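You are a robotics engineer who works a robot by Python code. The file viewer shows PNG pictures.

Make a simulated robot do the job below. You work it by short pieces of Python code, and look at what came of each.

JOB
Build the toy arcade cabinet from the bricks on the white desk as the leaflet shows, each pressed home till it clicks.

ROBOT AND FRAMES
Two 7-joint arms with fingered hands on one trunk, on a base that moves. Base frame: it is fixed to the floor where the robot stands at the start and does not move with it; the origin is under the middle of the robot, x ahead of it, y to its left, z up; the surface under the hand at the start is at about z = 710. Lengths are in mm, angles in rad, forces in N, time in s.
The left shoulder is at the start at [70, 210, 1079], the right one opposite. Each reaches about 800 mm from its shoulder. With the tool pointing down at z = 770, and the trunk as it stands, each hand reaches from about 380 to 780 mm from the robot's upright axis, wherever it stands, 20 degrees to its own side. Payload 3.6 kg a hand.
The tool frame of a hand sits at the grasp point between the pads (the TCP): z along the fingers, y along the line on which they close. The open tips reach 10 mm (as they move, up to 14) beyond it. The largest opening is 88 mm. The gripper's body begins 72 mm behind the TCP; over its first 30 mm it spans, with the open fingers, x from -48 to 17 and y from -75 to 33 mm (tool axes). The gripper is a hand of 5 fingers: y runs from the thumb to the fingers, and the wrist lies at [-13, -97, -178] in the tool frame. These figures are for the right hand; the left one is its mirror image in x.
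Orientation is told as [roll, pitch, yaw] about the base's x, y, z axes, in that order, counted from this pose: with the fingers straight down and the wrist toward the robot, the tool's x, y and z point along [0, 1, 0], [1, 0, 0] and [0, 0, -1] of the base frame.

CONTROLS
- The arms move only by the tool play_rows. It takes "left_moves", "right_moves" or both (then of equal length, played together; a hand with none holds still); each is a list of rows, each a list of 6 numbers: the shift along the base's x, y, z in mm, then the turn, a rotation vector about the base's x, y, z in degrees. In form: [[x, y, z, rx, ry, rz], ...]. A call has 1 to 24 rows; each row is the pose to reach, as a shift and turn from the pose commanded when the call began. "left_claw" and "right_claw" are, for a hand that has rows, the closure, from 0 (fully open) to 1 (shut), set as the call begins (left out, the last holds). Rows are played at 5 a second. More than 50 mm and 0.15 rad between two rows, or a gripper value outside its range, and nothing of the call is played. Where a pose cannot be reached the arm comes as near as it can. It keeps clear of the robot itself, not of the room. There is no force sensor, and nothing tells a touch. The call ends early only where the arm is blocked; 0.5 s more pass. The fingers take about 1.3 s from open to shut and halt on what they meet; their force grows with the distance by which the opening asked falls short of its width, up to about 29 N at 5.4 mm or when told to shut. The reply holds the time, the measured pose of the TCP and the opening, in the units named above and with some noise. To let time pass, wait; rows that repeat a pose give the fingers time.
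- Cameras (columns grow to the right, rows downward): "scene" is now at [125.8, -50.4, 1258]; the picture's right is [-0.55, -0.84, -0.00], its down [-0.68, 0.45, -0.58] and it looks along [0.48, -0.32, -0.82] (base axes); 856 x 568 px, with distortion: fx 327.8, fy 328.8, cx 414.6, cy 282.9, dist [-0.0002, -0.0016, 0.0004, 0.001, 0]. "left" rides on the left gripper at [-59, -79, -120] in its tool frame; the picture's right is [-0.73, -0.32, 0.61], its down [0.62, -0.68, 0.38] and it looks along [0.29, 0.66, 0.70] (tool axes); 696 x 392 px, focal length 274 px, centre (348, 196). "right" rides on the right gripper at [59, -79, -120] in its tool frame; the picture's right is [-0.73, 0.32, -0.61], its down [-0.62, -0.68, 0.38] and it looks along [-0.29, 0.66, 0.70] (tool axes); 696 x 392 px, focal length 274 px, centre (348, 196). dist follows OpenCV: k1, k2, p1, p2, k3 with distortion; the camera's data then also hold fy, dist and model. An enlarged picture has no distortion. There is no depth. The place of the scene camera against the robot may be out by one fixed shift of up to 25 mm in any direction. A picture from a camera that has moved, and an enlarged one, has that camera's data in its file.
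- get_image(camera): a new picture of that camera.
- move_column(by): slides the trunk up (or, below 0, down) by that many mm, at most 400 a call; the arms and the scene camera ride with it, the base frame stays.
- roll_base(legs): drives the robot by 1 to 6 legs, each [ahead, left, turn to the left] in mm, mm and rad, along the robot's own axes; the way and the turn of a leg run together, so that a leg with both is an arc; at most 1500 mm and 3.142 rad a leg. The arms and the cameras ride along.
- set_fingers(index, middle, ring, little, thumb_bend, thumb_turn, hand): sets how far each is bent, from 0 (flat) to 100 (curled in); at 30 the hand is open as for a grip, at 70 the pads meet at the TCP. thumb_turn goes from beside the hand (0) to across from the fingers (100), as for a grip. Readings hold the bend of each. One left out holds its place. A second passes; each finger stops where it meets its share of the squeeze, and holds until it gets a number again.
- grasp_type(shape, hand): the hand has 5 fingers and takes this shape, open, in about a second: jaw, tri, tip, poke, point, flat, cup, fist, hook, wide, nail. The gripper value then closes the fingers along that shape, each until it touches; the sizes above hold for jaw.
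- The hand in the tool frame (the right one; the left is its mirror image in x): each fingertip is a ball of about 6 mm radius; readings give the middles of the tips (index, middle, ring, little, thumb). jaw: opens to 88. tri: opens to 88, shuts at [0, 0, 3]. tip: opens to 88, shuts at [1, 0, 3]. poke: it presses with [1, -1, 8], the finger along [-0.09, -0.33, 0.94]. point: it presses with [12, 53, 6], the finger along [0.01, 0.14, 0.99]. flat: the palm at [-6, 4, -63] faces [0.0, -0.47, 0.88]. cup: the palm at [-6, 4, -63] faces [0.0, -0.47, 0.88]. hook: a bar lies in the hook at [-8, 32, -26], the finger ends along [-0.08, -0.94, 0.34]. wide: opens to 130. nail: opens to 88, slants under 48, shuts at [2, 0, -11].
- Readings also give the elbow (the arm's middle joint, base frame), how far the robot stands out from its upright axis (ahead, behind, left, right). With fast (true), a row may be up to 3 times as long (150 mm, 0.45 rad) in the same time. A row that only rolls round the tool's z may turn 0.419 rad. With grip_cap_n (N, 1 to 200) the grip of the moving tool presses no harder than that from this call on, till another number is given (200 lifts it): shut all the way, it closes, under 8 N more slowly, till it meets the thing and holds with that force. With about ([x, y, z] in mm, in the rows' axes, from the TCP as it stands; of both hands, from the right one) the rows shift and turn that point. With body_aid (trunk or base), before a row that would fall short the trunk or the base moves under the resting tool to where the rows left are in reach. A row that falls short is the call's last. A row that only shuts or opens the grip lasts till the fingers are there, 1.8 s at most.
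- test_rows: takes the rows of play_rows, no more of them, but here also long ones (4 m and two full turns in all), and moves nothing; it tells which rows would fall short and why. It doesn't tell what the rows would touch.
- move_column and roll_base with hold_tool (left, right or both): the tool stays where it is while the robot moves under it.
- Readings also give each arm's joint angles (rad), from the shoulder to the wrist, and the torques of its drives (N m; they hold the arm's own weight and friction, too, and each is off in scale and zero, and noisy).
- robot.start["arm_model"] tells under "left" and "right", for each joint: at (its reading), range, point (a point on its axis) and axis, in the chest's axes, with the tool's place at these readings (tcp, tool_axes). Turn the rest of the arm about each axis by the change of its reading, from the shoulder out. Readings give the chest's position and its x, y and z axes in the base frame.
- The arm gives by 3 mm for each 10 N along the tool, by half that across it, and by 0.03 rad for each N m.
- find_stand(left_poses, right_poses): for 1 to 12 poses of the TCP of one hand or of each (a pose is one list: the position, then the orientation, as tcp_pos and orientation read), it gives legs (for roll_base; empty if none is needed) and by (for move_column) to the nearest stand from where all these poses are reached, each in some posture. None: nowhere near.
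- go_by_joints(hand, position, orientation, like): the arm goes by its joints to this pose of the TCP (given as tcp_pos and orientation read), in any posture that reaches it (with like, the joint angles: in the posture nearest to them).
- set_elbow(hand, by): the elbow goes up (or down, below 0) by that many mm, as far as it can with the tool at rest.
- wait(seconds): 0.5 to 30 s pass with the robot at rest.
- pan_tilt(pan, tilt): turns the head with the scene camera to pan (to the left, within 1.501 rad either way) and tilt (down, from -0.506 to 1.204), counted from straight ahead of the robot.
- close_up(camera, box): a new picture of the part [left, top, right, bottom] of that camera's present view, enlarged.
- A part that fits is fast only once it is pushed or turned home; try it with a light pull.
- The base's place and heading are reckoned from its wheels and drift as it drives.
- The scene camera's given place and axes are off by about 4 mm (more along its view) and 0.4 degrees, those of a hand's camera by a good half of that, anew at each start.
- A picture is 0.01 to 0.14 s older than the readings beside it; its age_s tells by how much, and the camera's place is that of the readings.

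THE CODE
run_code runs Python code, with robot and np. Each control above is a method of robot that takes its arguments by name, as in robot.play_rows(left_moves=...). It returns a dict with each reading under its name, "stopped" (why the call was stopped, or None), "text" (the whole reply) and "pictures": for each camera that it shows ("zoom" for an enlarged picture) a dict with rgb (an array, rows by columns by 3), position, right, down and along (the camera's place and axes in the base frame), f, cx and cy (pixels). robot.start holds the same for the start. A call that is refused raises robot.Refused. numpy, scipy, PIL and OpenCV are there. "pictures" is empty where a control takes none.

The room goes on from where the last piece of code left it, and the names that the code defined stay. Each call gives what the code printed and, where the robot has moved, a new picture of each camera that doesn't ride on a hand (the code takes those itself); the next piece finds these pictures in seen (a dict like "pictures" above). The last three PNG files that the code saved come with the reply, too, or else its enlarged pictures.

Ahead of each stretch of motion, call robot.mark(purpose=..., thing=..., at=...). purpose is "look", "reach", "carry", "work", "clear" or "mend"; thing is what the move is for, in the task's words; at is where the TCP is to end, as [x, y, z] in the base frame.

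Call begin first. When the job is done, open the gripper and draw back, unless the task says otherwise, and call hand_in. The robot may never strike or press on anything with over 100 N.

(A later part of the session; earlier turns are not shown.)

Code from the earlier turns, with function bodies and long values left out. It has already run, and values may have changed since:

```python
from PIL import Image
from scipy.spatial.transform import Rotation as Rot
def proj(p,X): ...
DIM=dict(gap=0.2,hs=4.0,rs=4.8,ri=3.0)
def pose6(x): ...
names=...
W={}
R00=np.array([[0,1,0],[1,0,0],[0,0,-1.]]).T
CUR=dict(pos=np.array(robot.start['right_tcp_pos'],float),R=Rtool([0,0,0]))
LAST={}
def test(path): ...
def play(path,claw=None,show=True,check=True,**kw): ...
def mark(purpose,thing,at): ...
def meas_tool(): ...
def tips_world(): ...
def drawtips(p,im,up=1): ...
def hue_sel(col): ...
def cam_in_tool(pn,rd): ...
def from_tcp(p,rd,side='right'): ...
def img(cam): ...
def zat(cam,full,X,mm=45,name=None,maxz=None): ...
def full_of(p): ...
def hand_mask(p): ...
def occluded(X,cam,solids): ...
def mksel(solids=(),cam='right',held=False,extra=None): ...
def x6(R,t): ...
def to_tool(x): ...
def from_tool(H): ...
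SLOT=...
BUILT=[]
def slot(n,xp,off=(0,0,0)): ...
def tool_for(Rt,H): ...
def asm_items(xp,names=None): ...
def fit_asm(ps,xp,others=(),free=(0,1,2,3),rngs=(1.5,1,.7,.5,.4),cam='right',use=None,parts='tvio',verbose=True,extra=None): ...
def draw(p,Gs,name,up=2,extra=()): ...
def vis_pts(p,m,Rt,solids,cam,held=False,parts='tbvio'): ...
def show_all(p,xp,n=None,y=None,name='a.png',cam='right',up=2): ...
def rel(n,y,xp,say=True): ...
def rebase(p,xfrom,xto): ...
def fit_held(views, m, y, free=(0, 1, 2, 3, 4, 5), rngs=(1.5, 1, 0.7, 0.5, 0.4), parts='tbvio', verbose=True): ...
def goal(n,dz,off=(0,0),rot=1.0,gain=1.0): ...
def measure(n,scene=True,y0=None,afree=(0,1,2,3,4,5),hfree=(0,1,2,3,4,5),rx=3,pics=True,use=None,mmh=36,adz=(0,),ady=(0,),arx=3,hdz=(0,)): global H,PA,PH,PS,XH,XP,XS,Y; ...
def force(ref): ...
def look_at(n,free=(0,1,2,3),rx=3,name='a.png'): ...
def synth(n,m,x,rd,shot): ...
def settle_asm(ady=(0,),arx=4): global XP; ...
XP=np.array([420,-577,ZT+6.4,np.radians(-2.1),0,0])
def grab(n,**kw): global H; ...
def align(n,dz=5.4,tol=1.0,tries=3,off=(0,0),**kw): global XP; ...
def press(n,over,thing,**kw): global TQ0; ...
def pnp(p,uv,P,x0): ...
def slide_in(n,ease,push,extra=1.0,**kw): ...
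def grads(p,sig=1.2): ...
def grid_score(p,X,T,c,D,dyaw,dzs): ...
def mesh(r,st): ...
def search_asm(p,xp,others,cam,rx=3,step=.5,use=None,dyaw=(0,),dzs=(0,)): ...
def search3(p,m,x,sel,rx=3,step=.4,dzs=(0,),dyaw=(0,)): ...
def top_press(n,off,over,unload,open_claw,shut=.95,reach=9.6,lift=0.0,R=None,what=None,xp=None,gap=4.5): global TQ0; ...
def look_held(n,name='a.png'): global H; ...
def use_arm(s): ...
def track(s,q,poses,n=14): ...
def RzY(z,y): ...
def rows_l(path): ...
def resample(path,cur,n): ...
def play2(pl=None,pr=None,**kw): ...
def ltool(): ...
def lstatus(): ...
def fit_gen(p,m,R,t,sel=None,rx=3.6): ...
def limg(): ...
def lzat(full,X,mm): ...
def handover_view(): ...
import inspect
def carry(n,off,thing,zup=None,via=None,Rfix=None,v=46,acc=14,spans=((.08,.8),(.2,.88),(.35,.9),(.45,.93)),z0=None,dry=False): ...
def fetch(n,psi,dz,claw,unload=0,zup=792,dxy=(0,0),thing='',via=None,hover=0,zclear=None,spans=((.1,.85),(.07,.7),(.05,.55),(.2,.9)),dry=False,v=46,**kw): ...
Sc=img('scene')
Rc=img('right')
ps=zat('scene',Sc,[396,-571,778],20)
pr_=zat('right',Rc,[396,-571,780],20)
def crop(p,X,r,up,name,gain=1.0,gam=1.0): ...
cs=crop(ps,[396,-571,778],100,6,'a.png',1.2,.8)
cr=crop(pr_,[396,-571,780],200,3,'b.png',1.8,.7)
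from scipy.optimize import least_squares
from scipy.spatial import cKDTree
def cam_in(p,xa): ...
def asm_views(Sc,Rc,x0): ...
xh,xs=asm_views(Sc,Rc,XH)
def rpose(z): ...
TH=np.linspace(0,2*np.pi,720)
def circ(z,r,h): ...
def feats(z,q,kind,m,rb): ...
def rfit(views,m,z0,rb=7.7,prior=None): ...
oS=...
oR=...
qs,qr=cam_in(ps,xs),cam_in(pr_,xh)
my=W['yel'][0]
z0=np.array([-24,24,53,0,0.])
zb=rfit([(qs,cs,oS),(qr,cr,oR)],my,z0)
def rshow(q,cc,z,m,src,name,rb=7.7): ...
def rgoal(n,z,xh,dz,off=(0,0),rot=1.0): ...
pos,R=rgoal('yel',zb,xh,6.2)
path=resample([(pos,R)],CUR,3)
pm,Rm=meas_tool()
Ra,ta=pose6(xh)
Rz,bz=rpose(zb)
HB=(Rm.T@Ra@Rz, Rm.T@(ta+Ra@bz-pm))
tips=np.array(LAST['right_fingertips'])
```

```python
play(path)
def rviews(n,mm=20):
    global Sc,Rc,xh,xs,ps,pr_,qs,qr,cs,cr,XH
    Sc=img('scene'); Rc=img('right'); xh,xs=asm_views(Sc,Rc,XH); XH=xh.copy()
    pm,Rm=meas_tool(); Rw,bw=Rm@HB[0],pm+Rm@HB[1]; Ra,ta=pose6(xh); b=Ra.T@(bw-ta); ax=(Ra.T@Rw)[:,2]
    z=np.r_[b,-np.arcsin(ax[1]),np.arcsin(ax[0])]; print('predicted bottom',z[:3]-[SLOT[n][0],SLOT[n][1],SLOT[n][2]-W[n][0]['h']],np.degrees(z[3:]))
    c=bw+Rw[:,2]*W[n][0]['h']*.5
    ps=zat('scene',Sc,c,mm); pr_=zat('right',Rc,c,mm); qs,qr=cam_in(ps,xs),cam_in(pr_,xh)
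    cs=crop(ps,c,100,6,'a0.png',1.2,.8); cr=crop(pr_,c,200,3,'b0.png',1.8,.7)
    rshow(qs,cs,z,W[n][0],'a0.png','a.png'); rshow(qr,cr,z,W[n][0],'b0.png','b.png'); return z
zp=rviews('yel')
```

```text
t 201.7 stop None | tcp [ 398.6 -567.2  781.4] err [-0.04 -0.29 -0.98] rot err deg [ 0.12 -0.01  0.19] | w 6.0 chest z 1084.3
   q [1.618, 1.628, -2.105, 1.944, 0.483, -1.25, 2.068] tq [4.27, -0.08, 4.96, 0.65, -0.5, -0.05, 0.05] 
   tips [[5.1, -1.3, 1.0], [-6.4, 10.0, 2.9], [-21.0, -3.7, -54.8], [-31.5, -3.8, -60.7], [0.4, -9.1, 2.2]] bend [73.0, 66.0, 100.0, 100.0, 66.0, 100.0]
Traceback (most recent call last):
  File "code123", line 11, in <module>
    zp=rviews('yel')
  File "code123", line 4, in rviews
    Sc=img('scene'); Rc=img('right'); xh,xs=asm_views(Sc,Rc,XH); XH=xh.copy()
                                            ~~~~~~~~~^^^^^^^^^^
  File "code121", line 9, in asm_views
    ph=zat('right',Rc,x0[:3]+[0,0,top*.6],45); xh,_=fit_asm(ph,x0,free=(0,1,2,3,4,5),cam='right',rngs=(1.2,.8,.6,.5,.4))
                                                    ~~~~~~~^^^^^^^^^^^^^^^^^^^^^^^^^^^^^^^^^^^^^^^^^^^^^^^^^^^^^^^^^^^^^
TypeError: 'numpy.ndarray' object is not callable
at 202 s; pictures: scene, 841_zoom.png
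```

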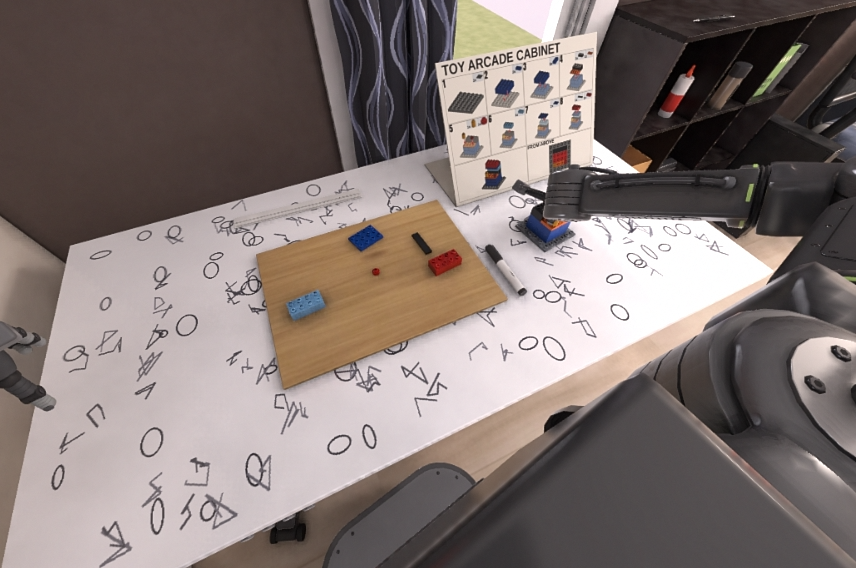

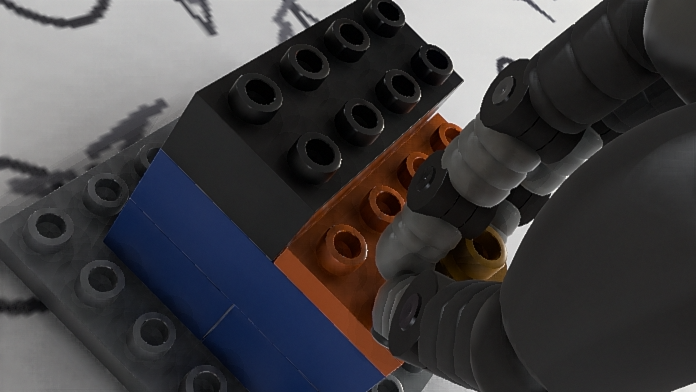

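```python
import types,traceback
try: fit_asm(zat('right',Rc,XH[:3]+[0,0,30],45),XH,cam='right')
except Exception as e: traceback.print_exc()
G=globals()
def names(c):
    s=set(c.co_names)
    for k in c.co_consts:
        if isinstance(k,types.CodeType): s|=names(k)
    return s
for nm in ['Rz','tips','circ','TH','feats','crop','rpose','pts','E','Ra','Rm','ta','pm','bz','z0','z1','z2','zb','cs','cr','qs','qr','xh','xs','my','oS','oR','HB','im','d','g','R','pos','y']:
    us=[k for k,f in G.items() if isinstance(f,types.FunctionType) and nm in names(f.__code__)]
    if us: print(nm,type(G.get(nm)).__name__,us)
```

```text
Traceback (most recent call last):
  File "code124", line 2, in <module>
    try: fit_asm(zat('right',Rc,XH[:3]+[0,0,30],45),XH,cam='right')
         ~~~~~~~^^^^^^^^^^^^^^^^^^^^^^^^^^^^^^^^^^^^^^^^^^^^^^^^^^^
  File "<string>", line 57, in fit_asm
  File "<string>", line 52, in asm_items
  File "<string>", line 73, in pose6
TypeError: 'numpy.ndarray' object is not callable
Rz ndarray ['pose4', 'pose6', 'init_from', 'bundle', 'slot', 'slide_in', 'grid_score']
circ function ['feats']
TH ndarray ['circ']
feats function ['rfit', 'rshow']
crop function ['crop', 'rviews']
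rpose function ['circ', 'feats']
cs tuple ['rviews']
cr tuple ['rviews']
qs dict ['rviews']
qr dict ['rviews']
xh ndarray ['rviews']
xs ndarray ['rviews']
HB tuple ['rviews']
at 202 s; pictures: 843_zoom.png
```

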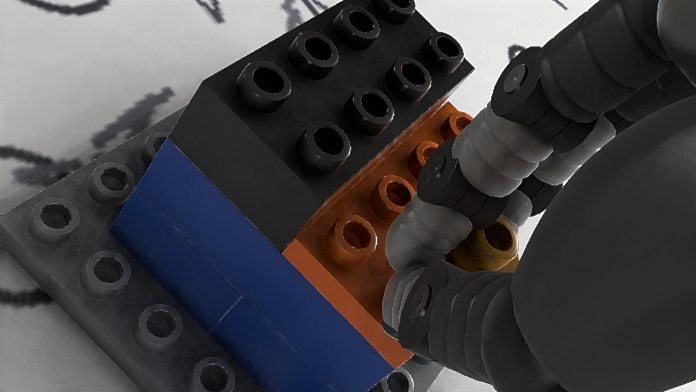

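```python
def Rz(a): c,s=np.cos(a),np.sin(a); return np.array([[c,-s,0],[s,c,0],[0,0,1.]])
print(pose6(np.array([0,0,0,np.pi/2,0,0.]))[0].round(2), slot('black',XP)[1], slot('black',XP)[0].round(2))
zp=rviews('yel'); print(cs,cr)
```

```text
[[ 0. -1.  0.]
 [ 1.  0.  0.]
 [ 0.  0.  1.]] [ 436.54 -595.26  773.03] [[-0.02  1.    0.  ]
 [-1.   -0.02  0.  ]
 [ 0.    0.    1.  ]]
asm [ 420.18 -595.17  714.77] yaw [-1.48  0.24 -0.05] n 509 med 0.35 in 0.9
asm [ 420.77 -595.22  715.  ] yaw [-1.19  0.24 -0.05] n 892 med 0.49 in 0.83
predicted bottom [-1.34  0.    7.37] [0.   0.22]
(329, 209, 6) (147, 46, 3)
at 202 s; pictures: b0.png, a.png, b.png
```

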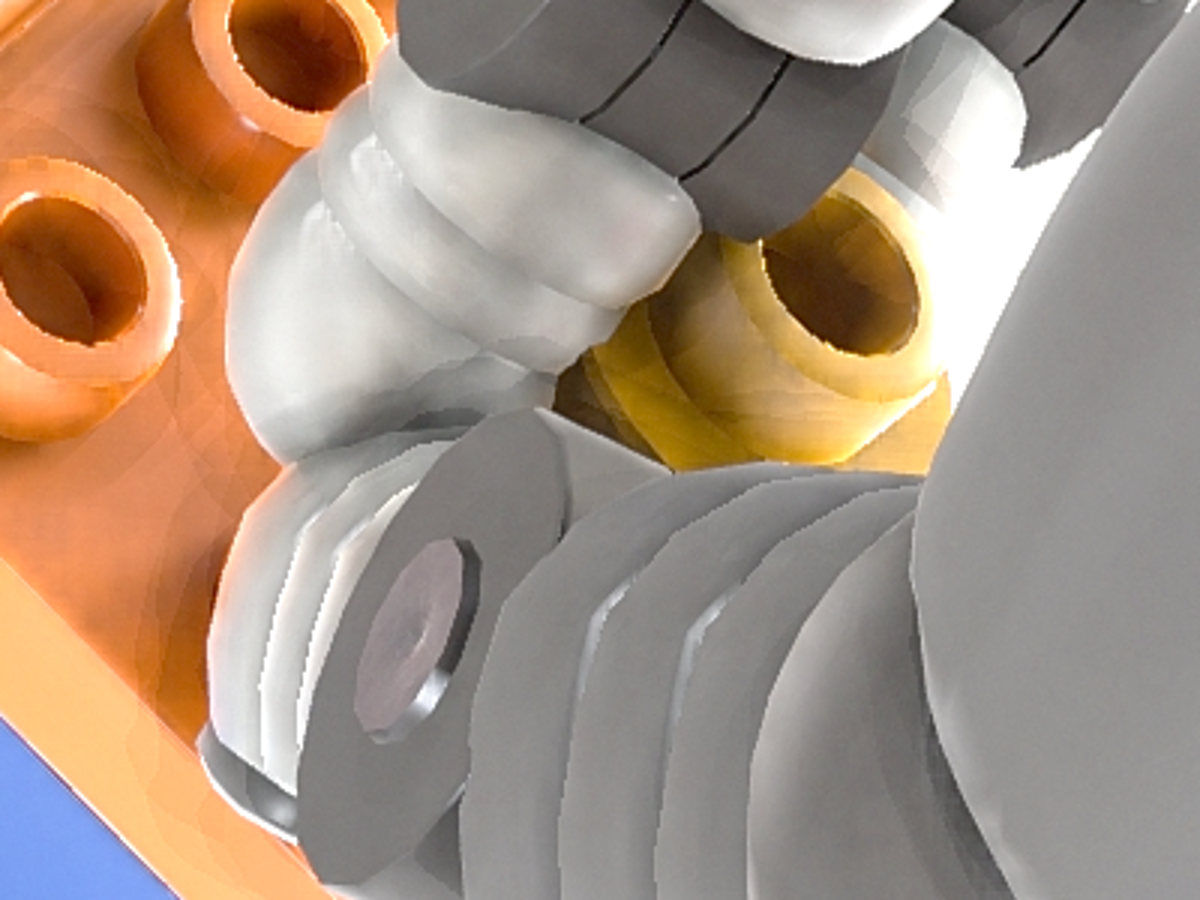

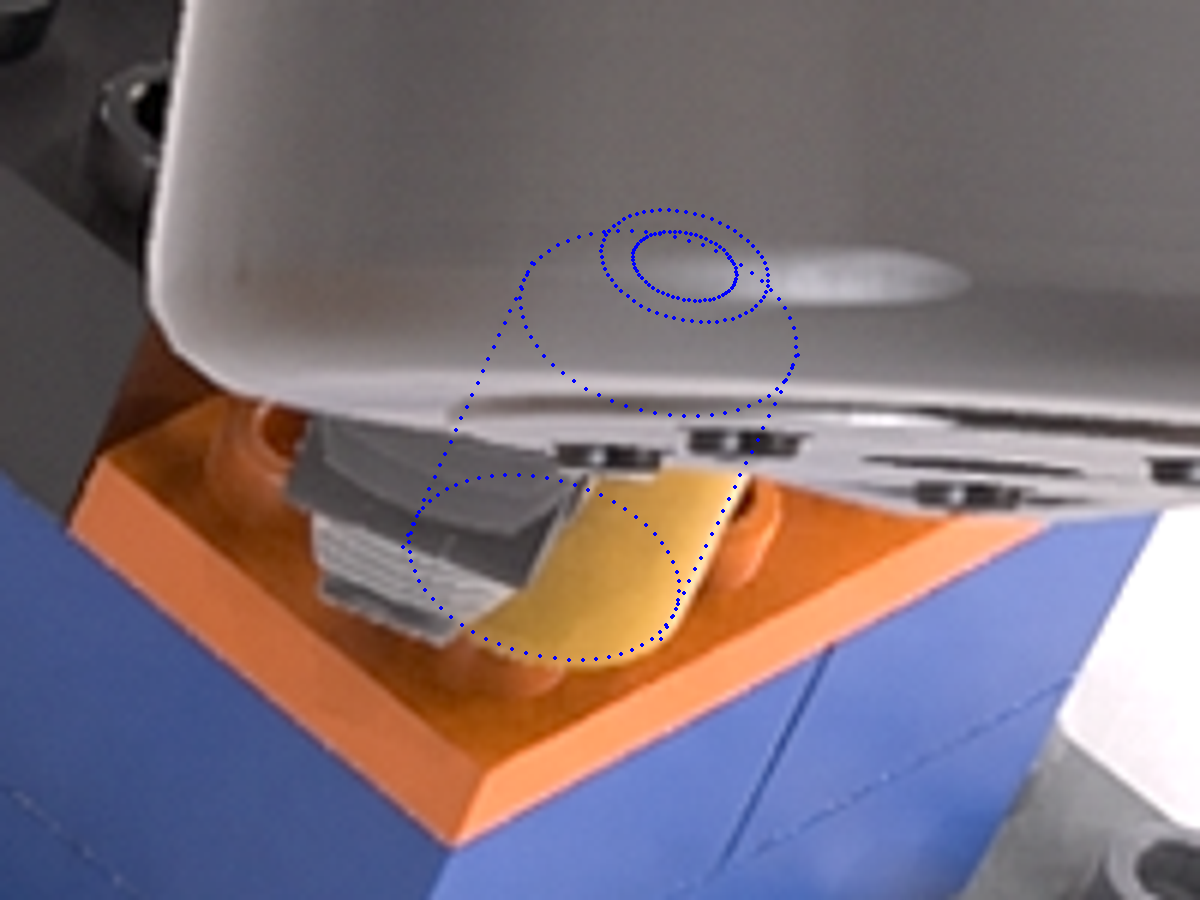

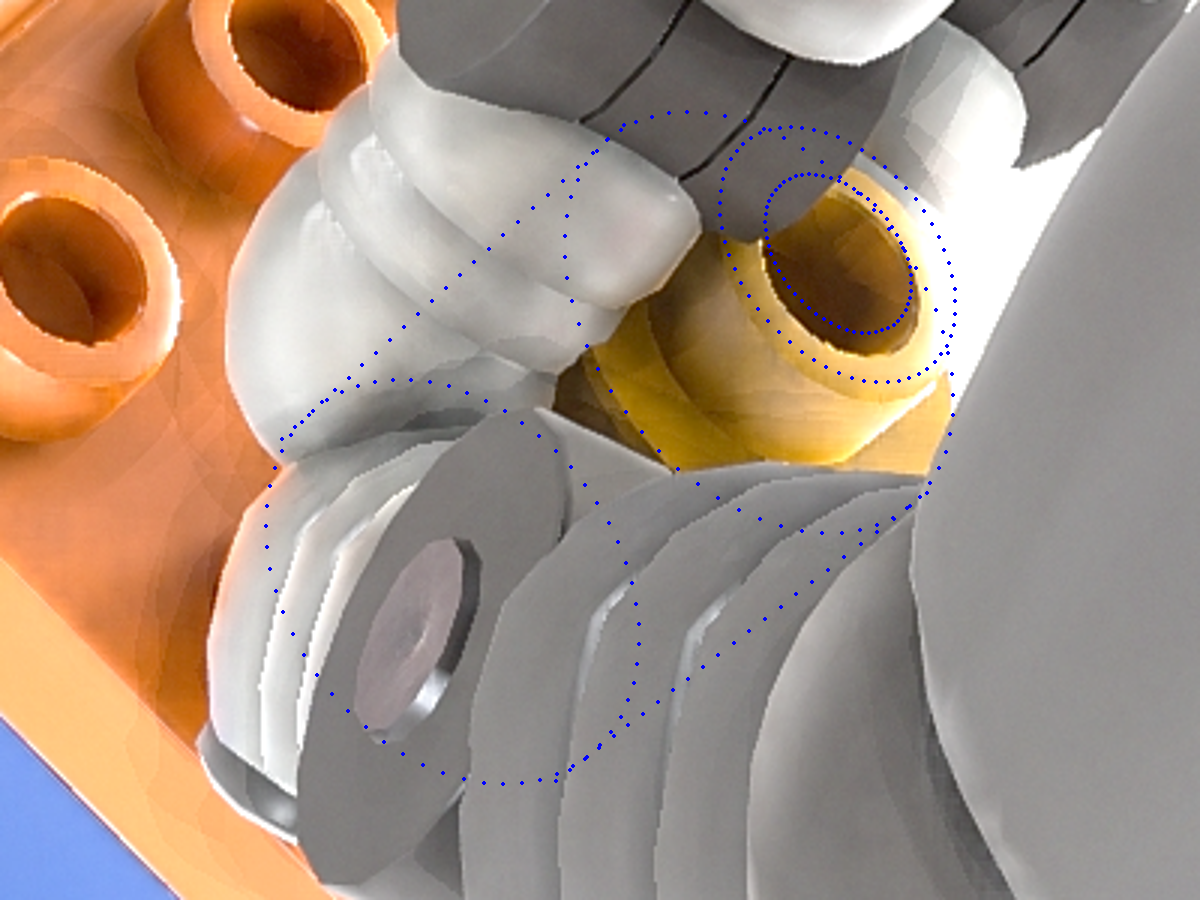

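```python
oS={'bot':[(480,645),(520,657),(580,667),(630,662),(665,642)],'side':[(752,480),(725,530),(700,580),(684,614)]}
oR={'si':[(762,245),(775,290),(810,335),(860,355),(900,345),(917,305),(900,255),(870,218),(835,192)],'so':[(722,245),(745,305),(790,362),(850,395),(900,398),(850,168),(895,200)],
    'top':[(590,350),(620,405),(672,468),(948,390),(948,420)],'sb':[(648,305),(665,365),(705,420),(760,455),(815,465)]}
zb=rfit([(qs,cs,oS),(qr,cr,oR)],my,zp); z2=rfit([(qr,cr,oR)],my,zb); zb2=rfit([(qs,cs,oS),(qr,cr,oR)],my,zp,rb=7.6)
rshow(qs,cs,zb,my,'a0.png','a.png'); rshow(qr,cr,zb,my,'b0.png','b.png')
# overlay of the plate's studs as a check of the camera poses
from PIL import ImageDraw
for q,cc,nm in((qs,cs,'a.png'),(qr,cr,'b.png')):
    I=Image.open(nm); D=ImageDraw.Draw(I); P=[]
    for u0 in(-24,-8):
        for v0 in(24,8,-8): P.append(np.c_[u0+4.63*np.cos(TH[::24]),v0+4.63*np.sin(TH[::24]),49.15+0*TH[::24]])
    s=np.linspace(-31.8,0,40); P+=[np.c_[s,31.8+0*s,44.8+0*s],np.c_[-31.8+0*s,-s,44.8+0*s],np.c_[s,31.8+0*s,38.4+0*s],np.c_[-31.8+0*s,-s,38.4+0*s]]
    for u,v in (proj(q,np.vstack(P))-[cc[0]-.5,cc[1]-.5])*cc[2]: D.ellipse([u-1.5,v-1.5,u+1.5,v+1.5],fill=(0,255,0))
    I.save(nm)
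```

```text
bottom [-25.31  22.93  51.  ] tilt deg [-0.93 -1.38] rms 0.147
bottom [-26.01  22.65  50.2 ] tilt deg [ 0.36 -0.03] rms 0.144
bottom [-25.54  23.08  51.08] tilt deg [-0.82 -0.81] rms 0.133
at 202 s; pictures: a.png, b.png
```

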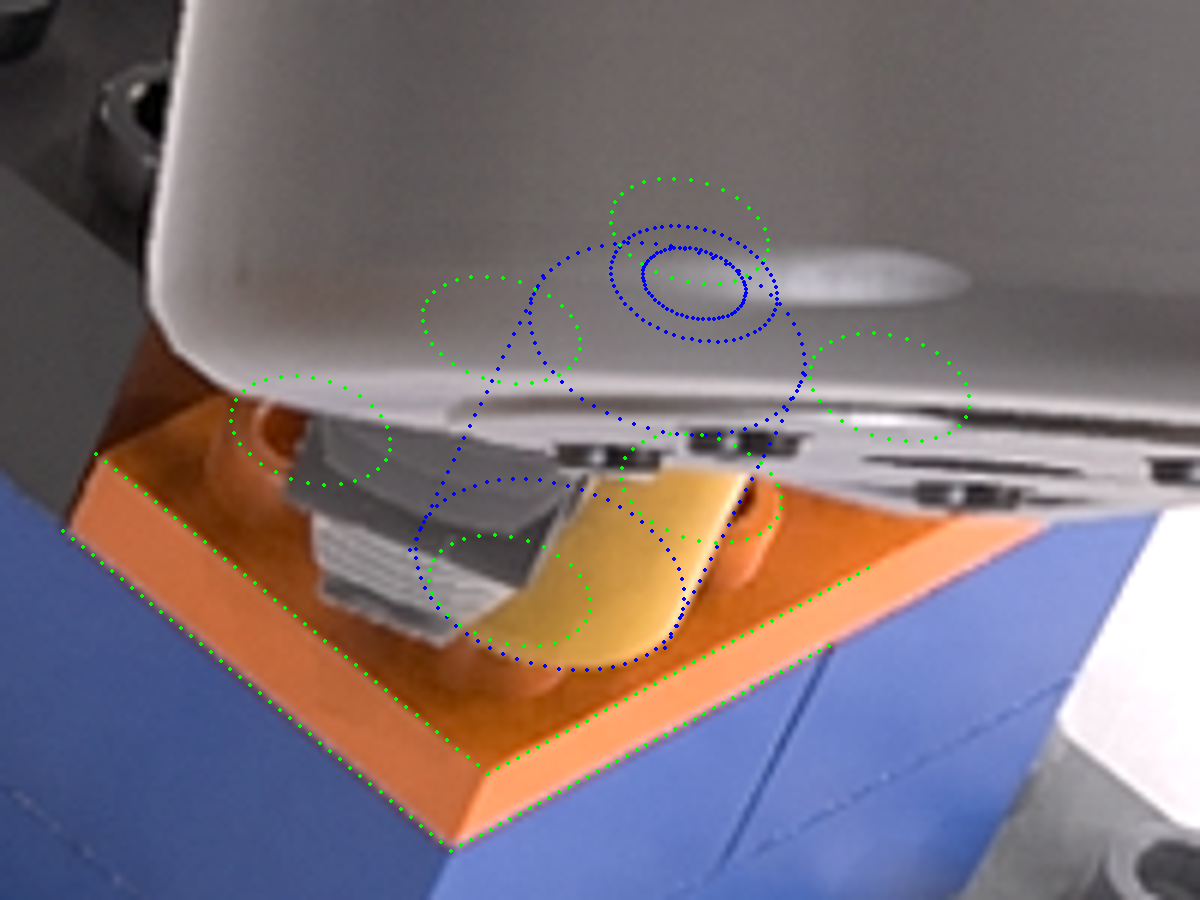

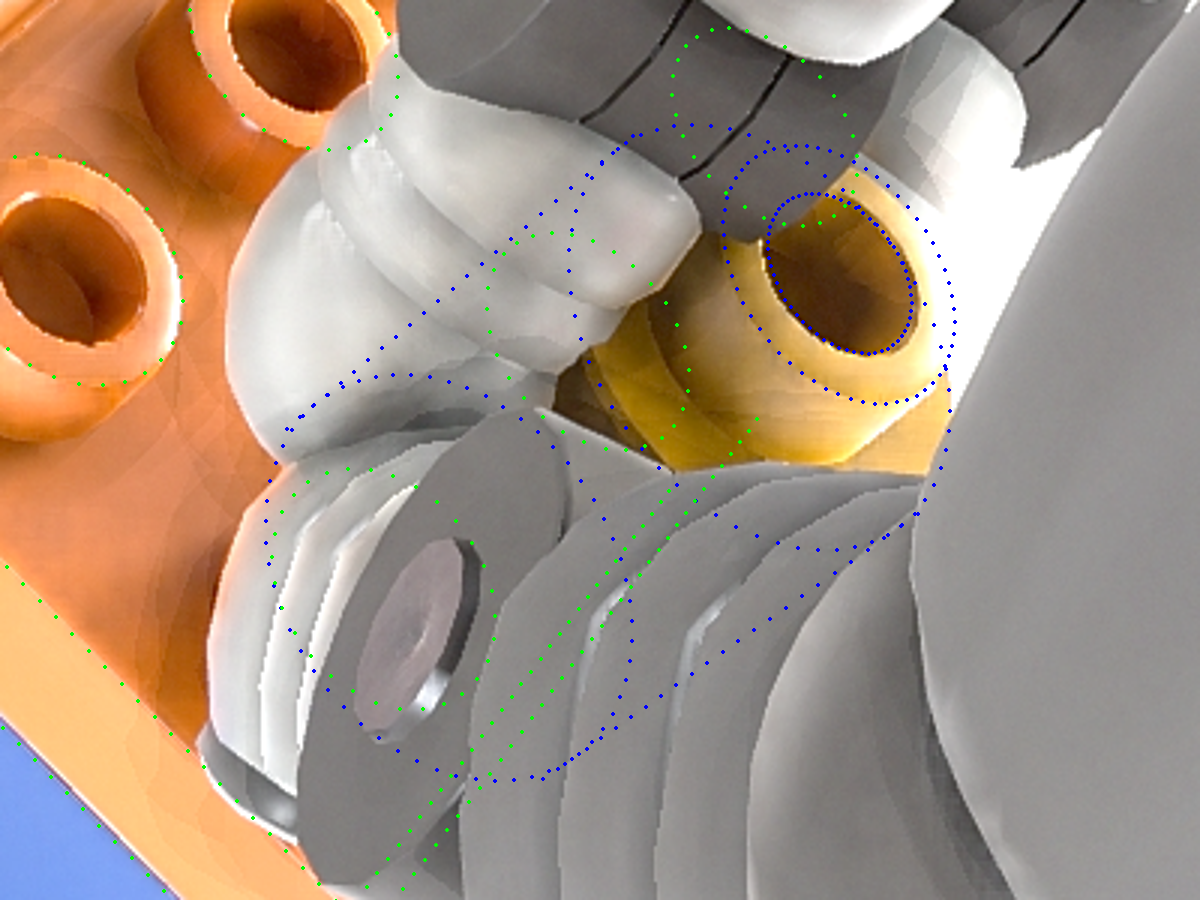

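```python
zb=(zb+zb2)/2
def setHB(z):
    global HB
    pm,Rm=meas_tool(); Ra,ta=pose6(xh); Rq,bq=rpose(z); HB=(Rm.T@Ra@Rq, Rm.T@(ta+Ra@bq-pm))
setHB(zb)
pos,R=rgoal('yel',zb,xh,2.6,rot=0); dd=pos-CUR['pos']; print(dd); p0=CUR['pos'].copy(); TQ0=LAST['right_joint torques']
mark('work','set the yellow round brick on its stud',pos-[0,0,2.6])
play([(p0+[dd[0],dd[1],-.4],R),(p0+[dd[0],dd[1],-1.8],R),(pos,R)]); print(force(TQ0))
zp=rviews('yel')
```

```text
[ 1.45  0.97 -3.64]
t 202.9 stop None | tcp [ 400.7 -565.8  779.4] err [0.61 0.13 0.66] rot err deg [ 0.12 -0.01  0.19] | w 6.1 chest z 1084.3
   q [1.611, 1.618, -2.108, 1.936, 0.48, -1.246, 2.08] tq [3.74, -0.91, 4.42, 0.96, -0.3, -0.05, 0.04] 
   tips [[5.1, -1.3, 1.0], [-6.4, 10.0, 2.9], [-21.0, -3.7, -54.8], [-31.5, -3.8, -60.7], [0.4, -9.1, 2.2]] bend [73.0, 66.0, 100.0, 100.0, 66.0, 100.0]
[ 1.4   0.54 -2.75]
asm [ 420.62 -594.27  715.66] yaw [-1.49  0.28  0.01] n 477 med 0.34 in 0.87
asm [ 420.77 -595.32  714.93] yaw [-1.25  0.28  0.01] n 860 med 0.51 in 0.82
predicted bottom [ 0.17 -0.44  3.31] [-0.91 -1.15]
at 203 s; pictures: scene, b0.png, a.png, b.png
```

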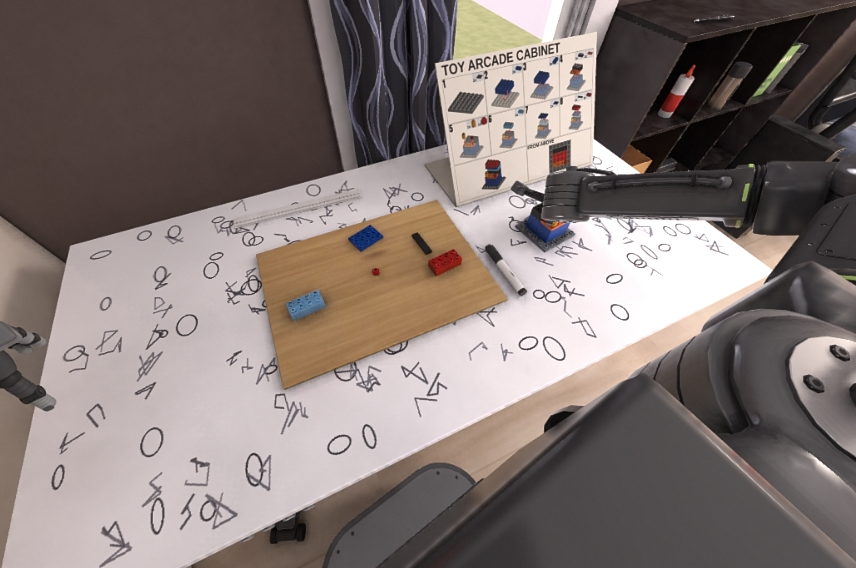

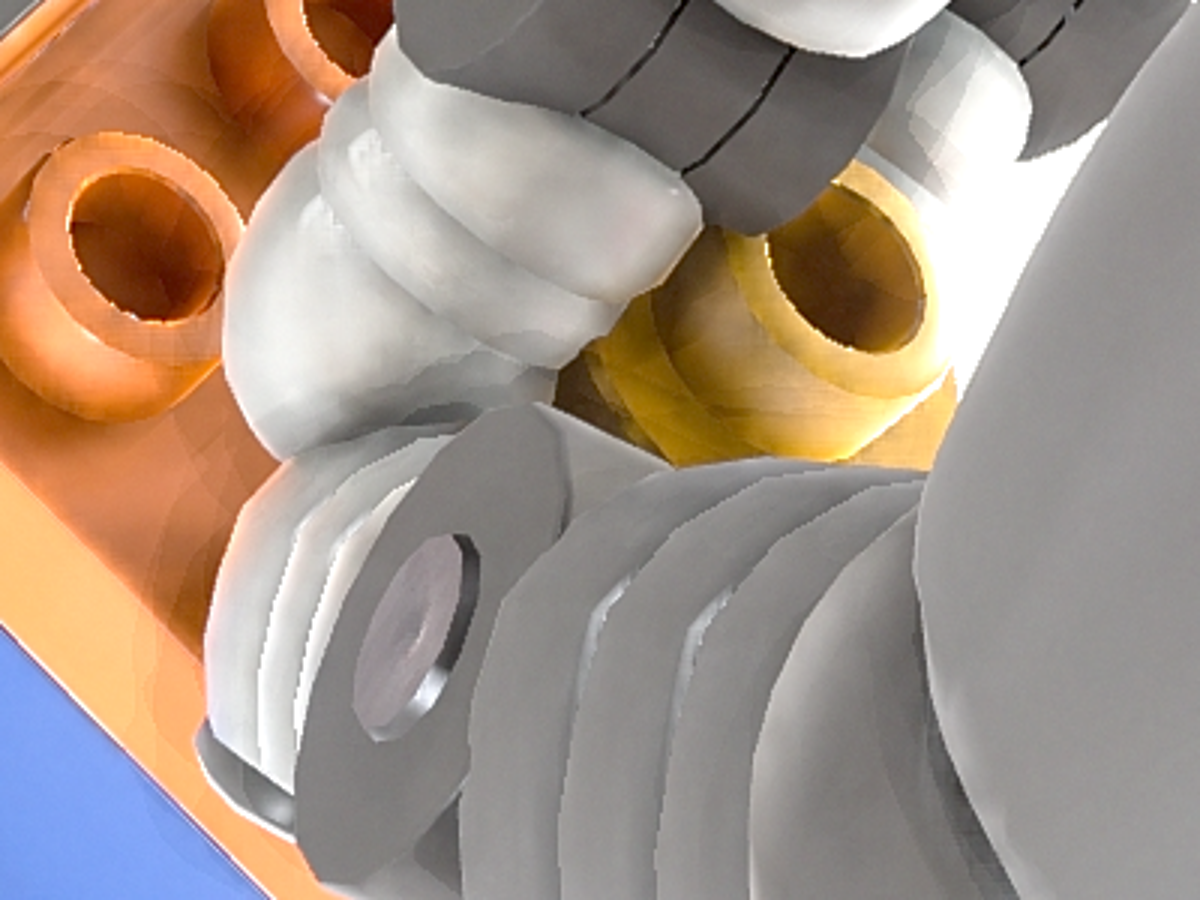

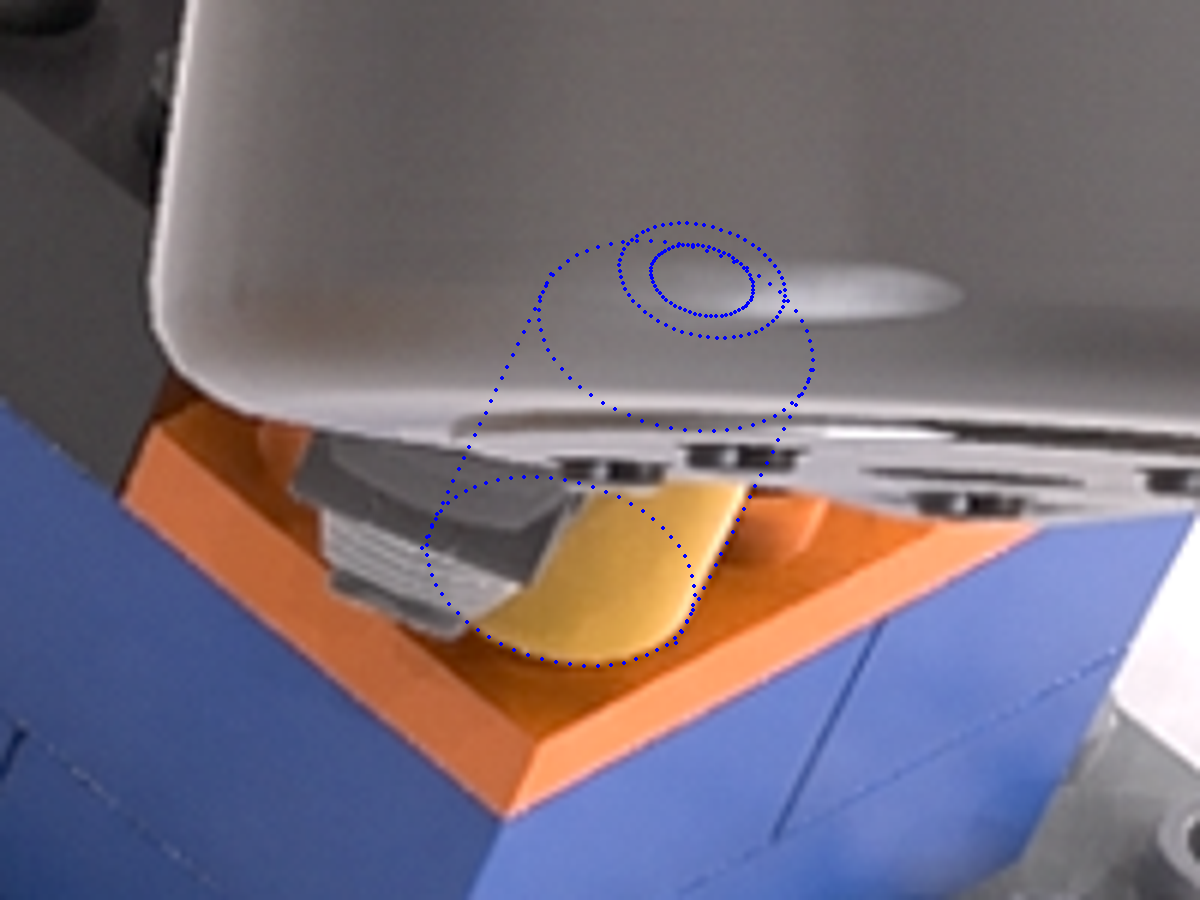

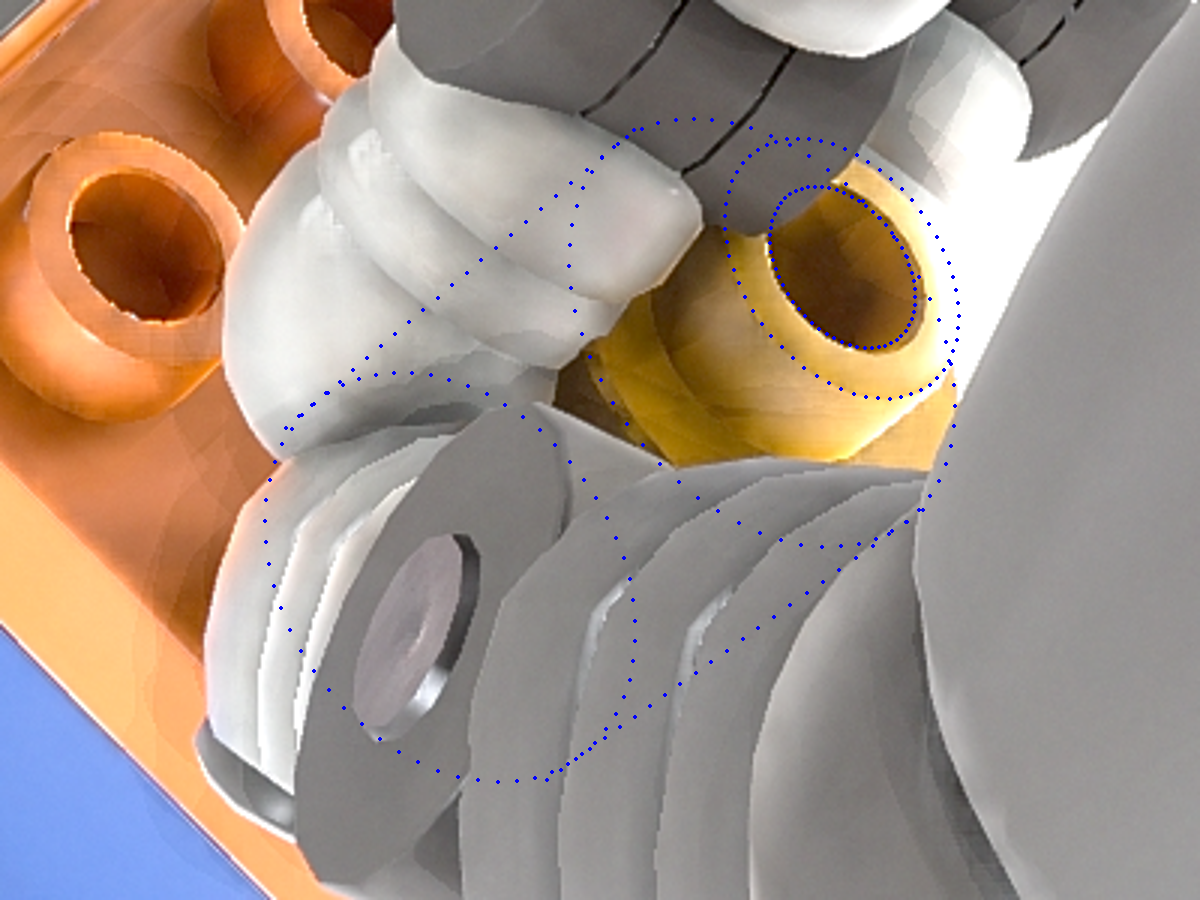

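```python
p0=CUR['pos'].copy(); R=CUR['R'].copy()
mark('work','press the yellow round brick home',p0-[0,0,2.6])
play([(p0+[0,0.2,z],R) for z in(-2.5,-5,-7)]); print(force(TQ0))
zp=rviews('yel')
```

```text
t 204.0 stop None | tcp [ 399.  -567.1  771.4] err [-1.09 -1.37 -0.34] rot err deg [0.1  0.04 0.18] | w 1.9 chest z 1084.2
   q [1.595, 1.604, -2.121, 1.923, 0.469, -1.232, 2.108] tq [4.86, 0.11, 4.66, 0.78, -0.29, -0.19, -0.01] 
   tips [[7.1, 1.4, 3.2], [-7.2, -0.8, -1.0], [-20.8, -4.9, -53.4], [-30.7, -5.6, -58.4], [0.2, -5.8, 0.2]] bend [71.0, 73.0, 100.0, 100.0, 68.0, 100.0]
[-1.12  0.62  1.37]
asm [ 420.34 -595.08  716.21] yaw [-1.67 -0.95  0.05] n 356 med 0.66 in 0.71
asm [ 422.04 -599.14  711.96] yaw [-0.92 -0.95  0.05] n 608 med 0.66 in 0.7
predicted bottom [-1.33 -1.95 -4.75] [ 0.3  -1.11]
at 208 s; pictures: scene, b0.png, a.png, b.png
```

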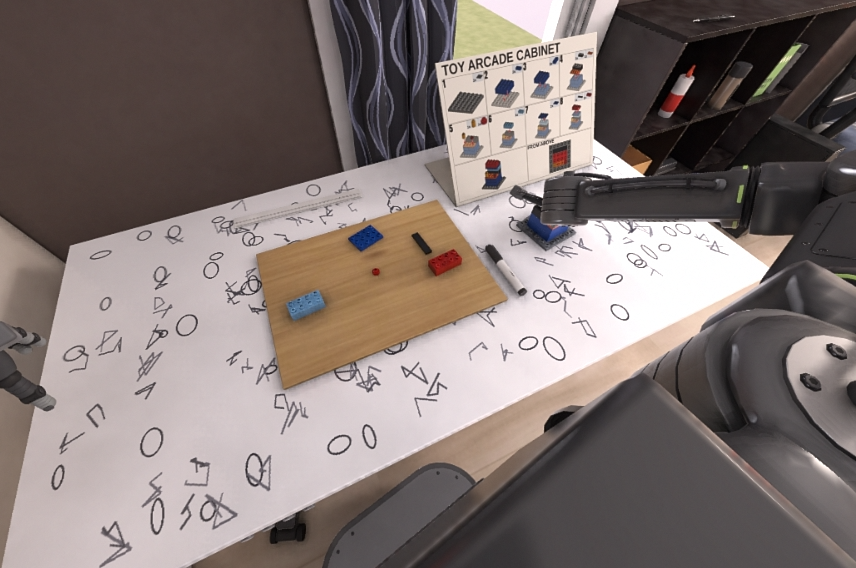

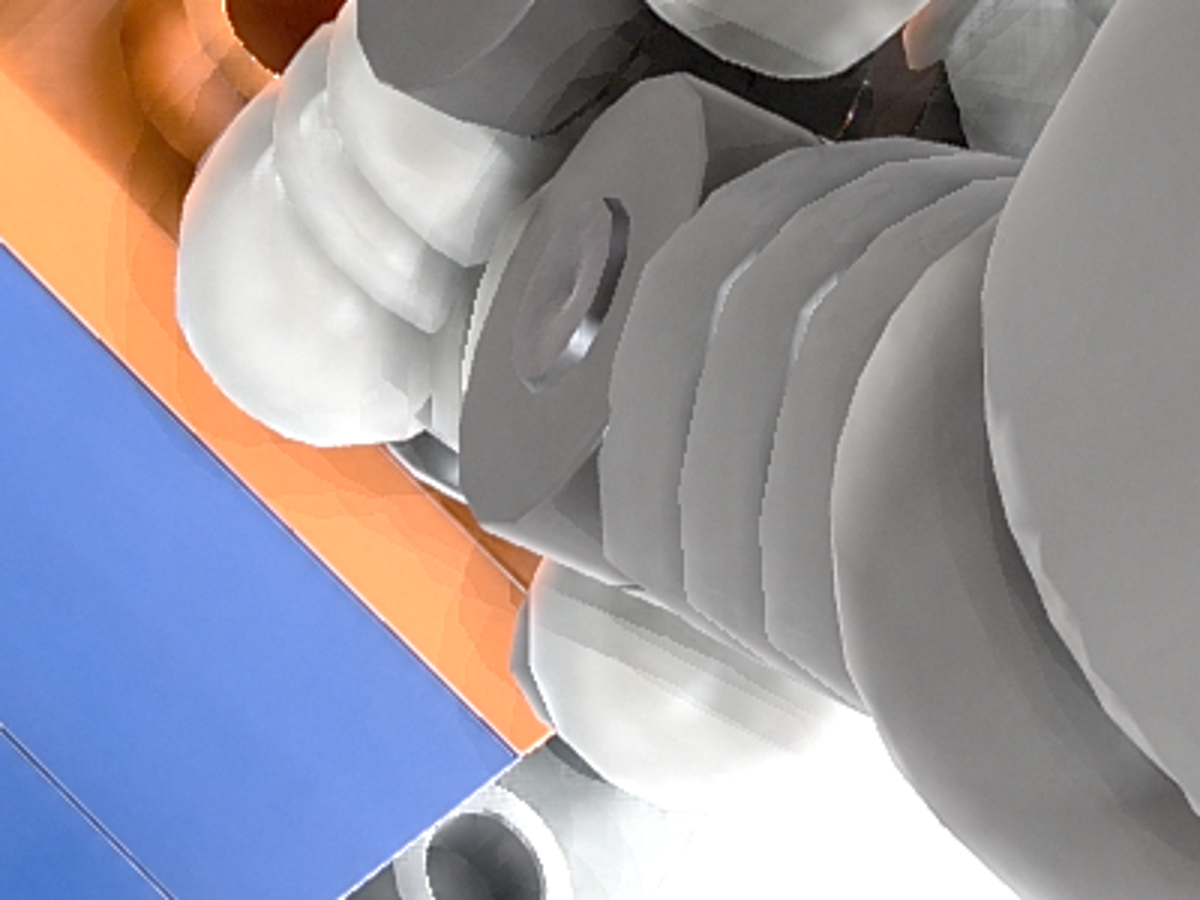

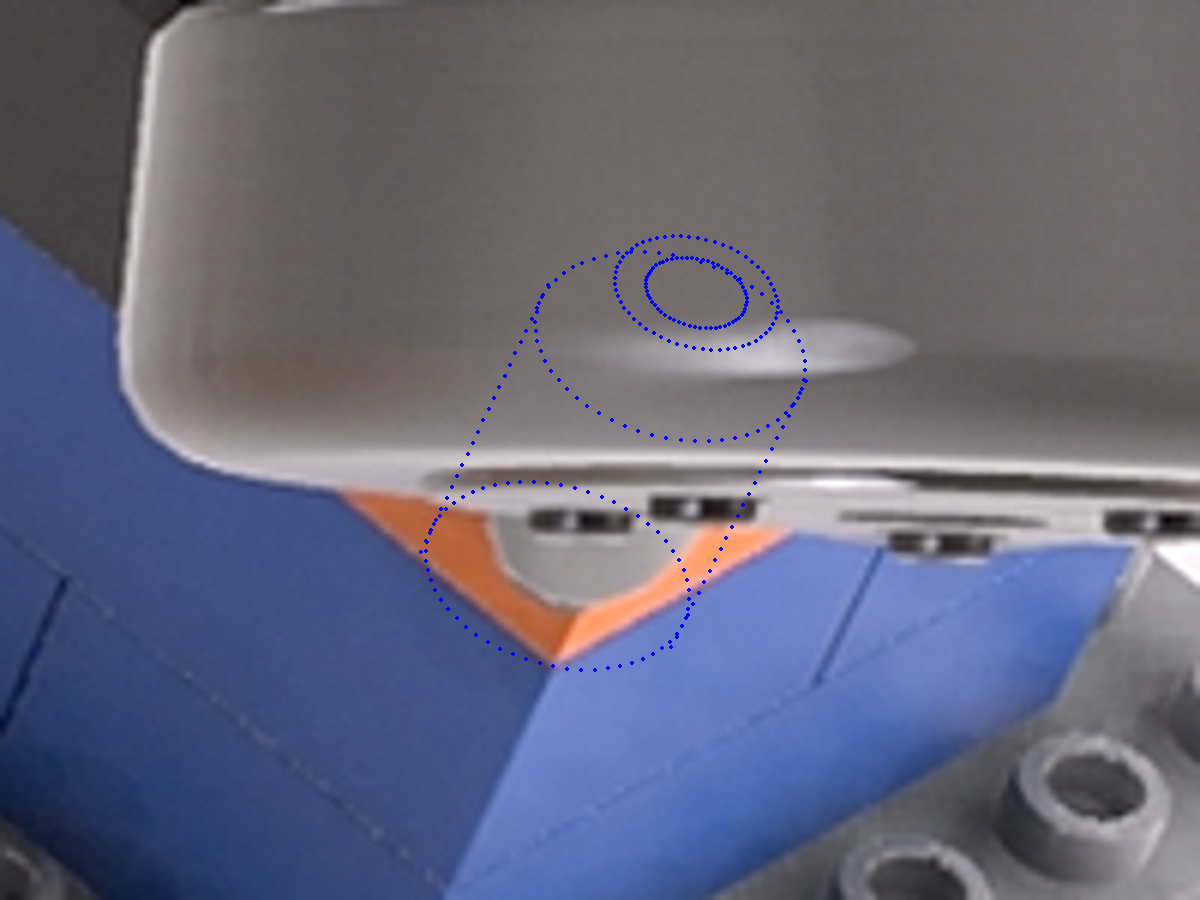

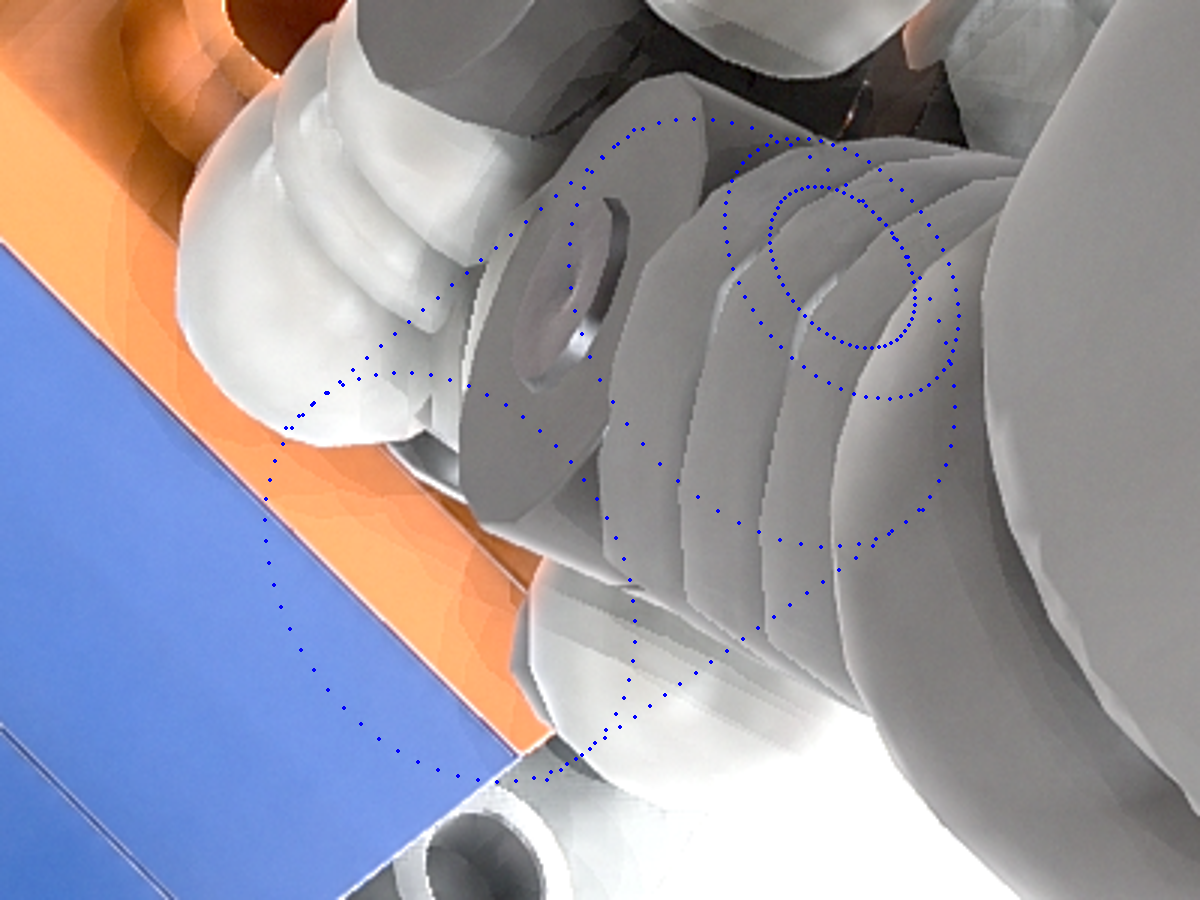

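```python
Sc=img('scene'); Rc=img('right'); Lc=limg()
def findyel(p):
    a=p['rgb'].astype(float); import cv2
    hsv=cv2.cvtColor(p['rgb'],cv2.COLOR_RGB2HSV); m=(hsv[...,0]>=15)&(hsv[...,0]<=28)&(hsv[...,1]>170)&(hsv[...,2]>70)
    n,lab,st,cen=cv2.connectedComponentsWithStats(m.astype(np.uint8)); return [(cen[i].round(0),st[i,4]) for i in range(1,n) if st[i,4]>=3]
for p in(Sc,Rc,Lc): print(findyel(p))
Image.fromarray(Sc['rgb']).resize((1712,1136),Image.BICUBIC).save('a.png'); Image.fromarray(Rc['rgb']).resize((1392,784),Image.BICUBIC).save('b.png'); Image.fromarray(Lc['rgb']).resize((1392,784),Image.BICUBIC).save('c.png')
```

```text
[(array([473., 123.]), np.int32(5))]
[(array([84.,  9.]), np.int32(229)), (array([305.,  72.]), np.int32(20)), (array([510., 118.]), np.int32(13))]
[]
at 208 s; pictures: a.png, b.png, c.png
```

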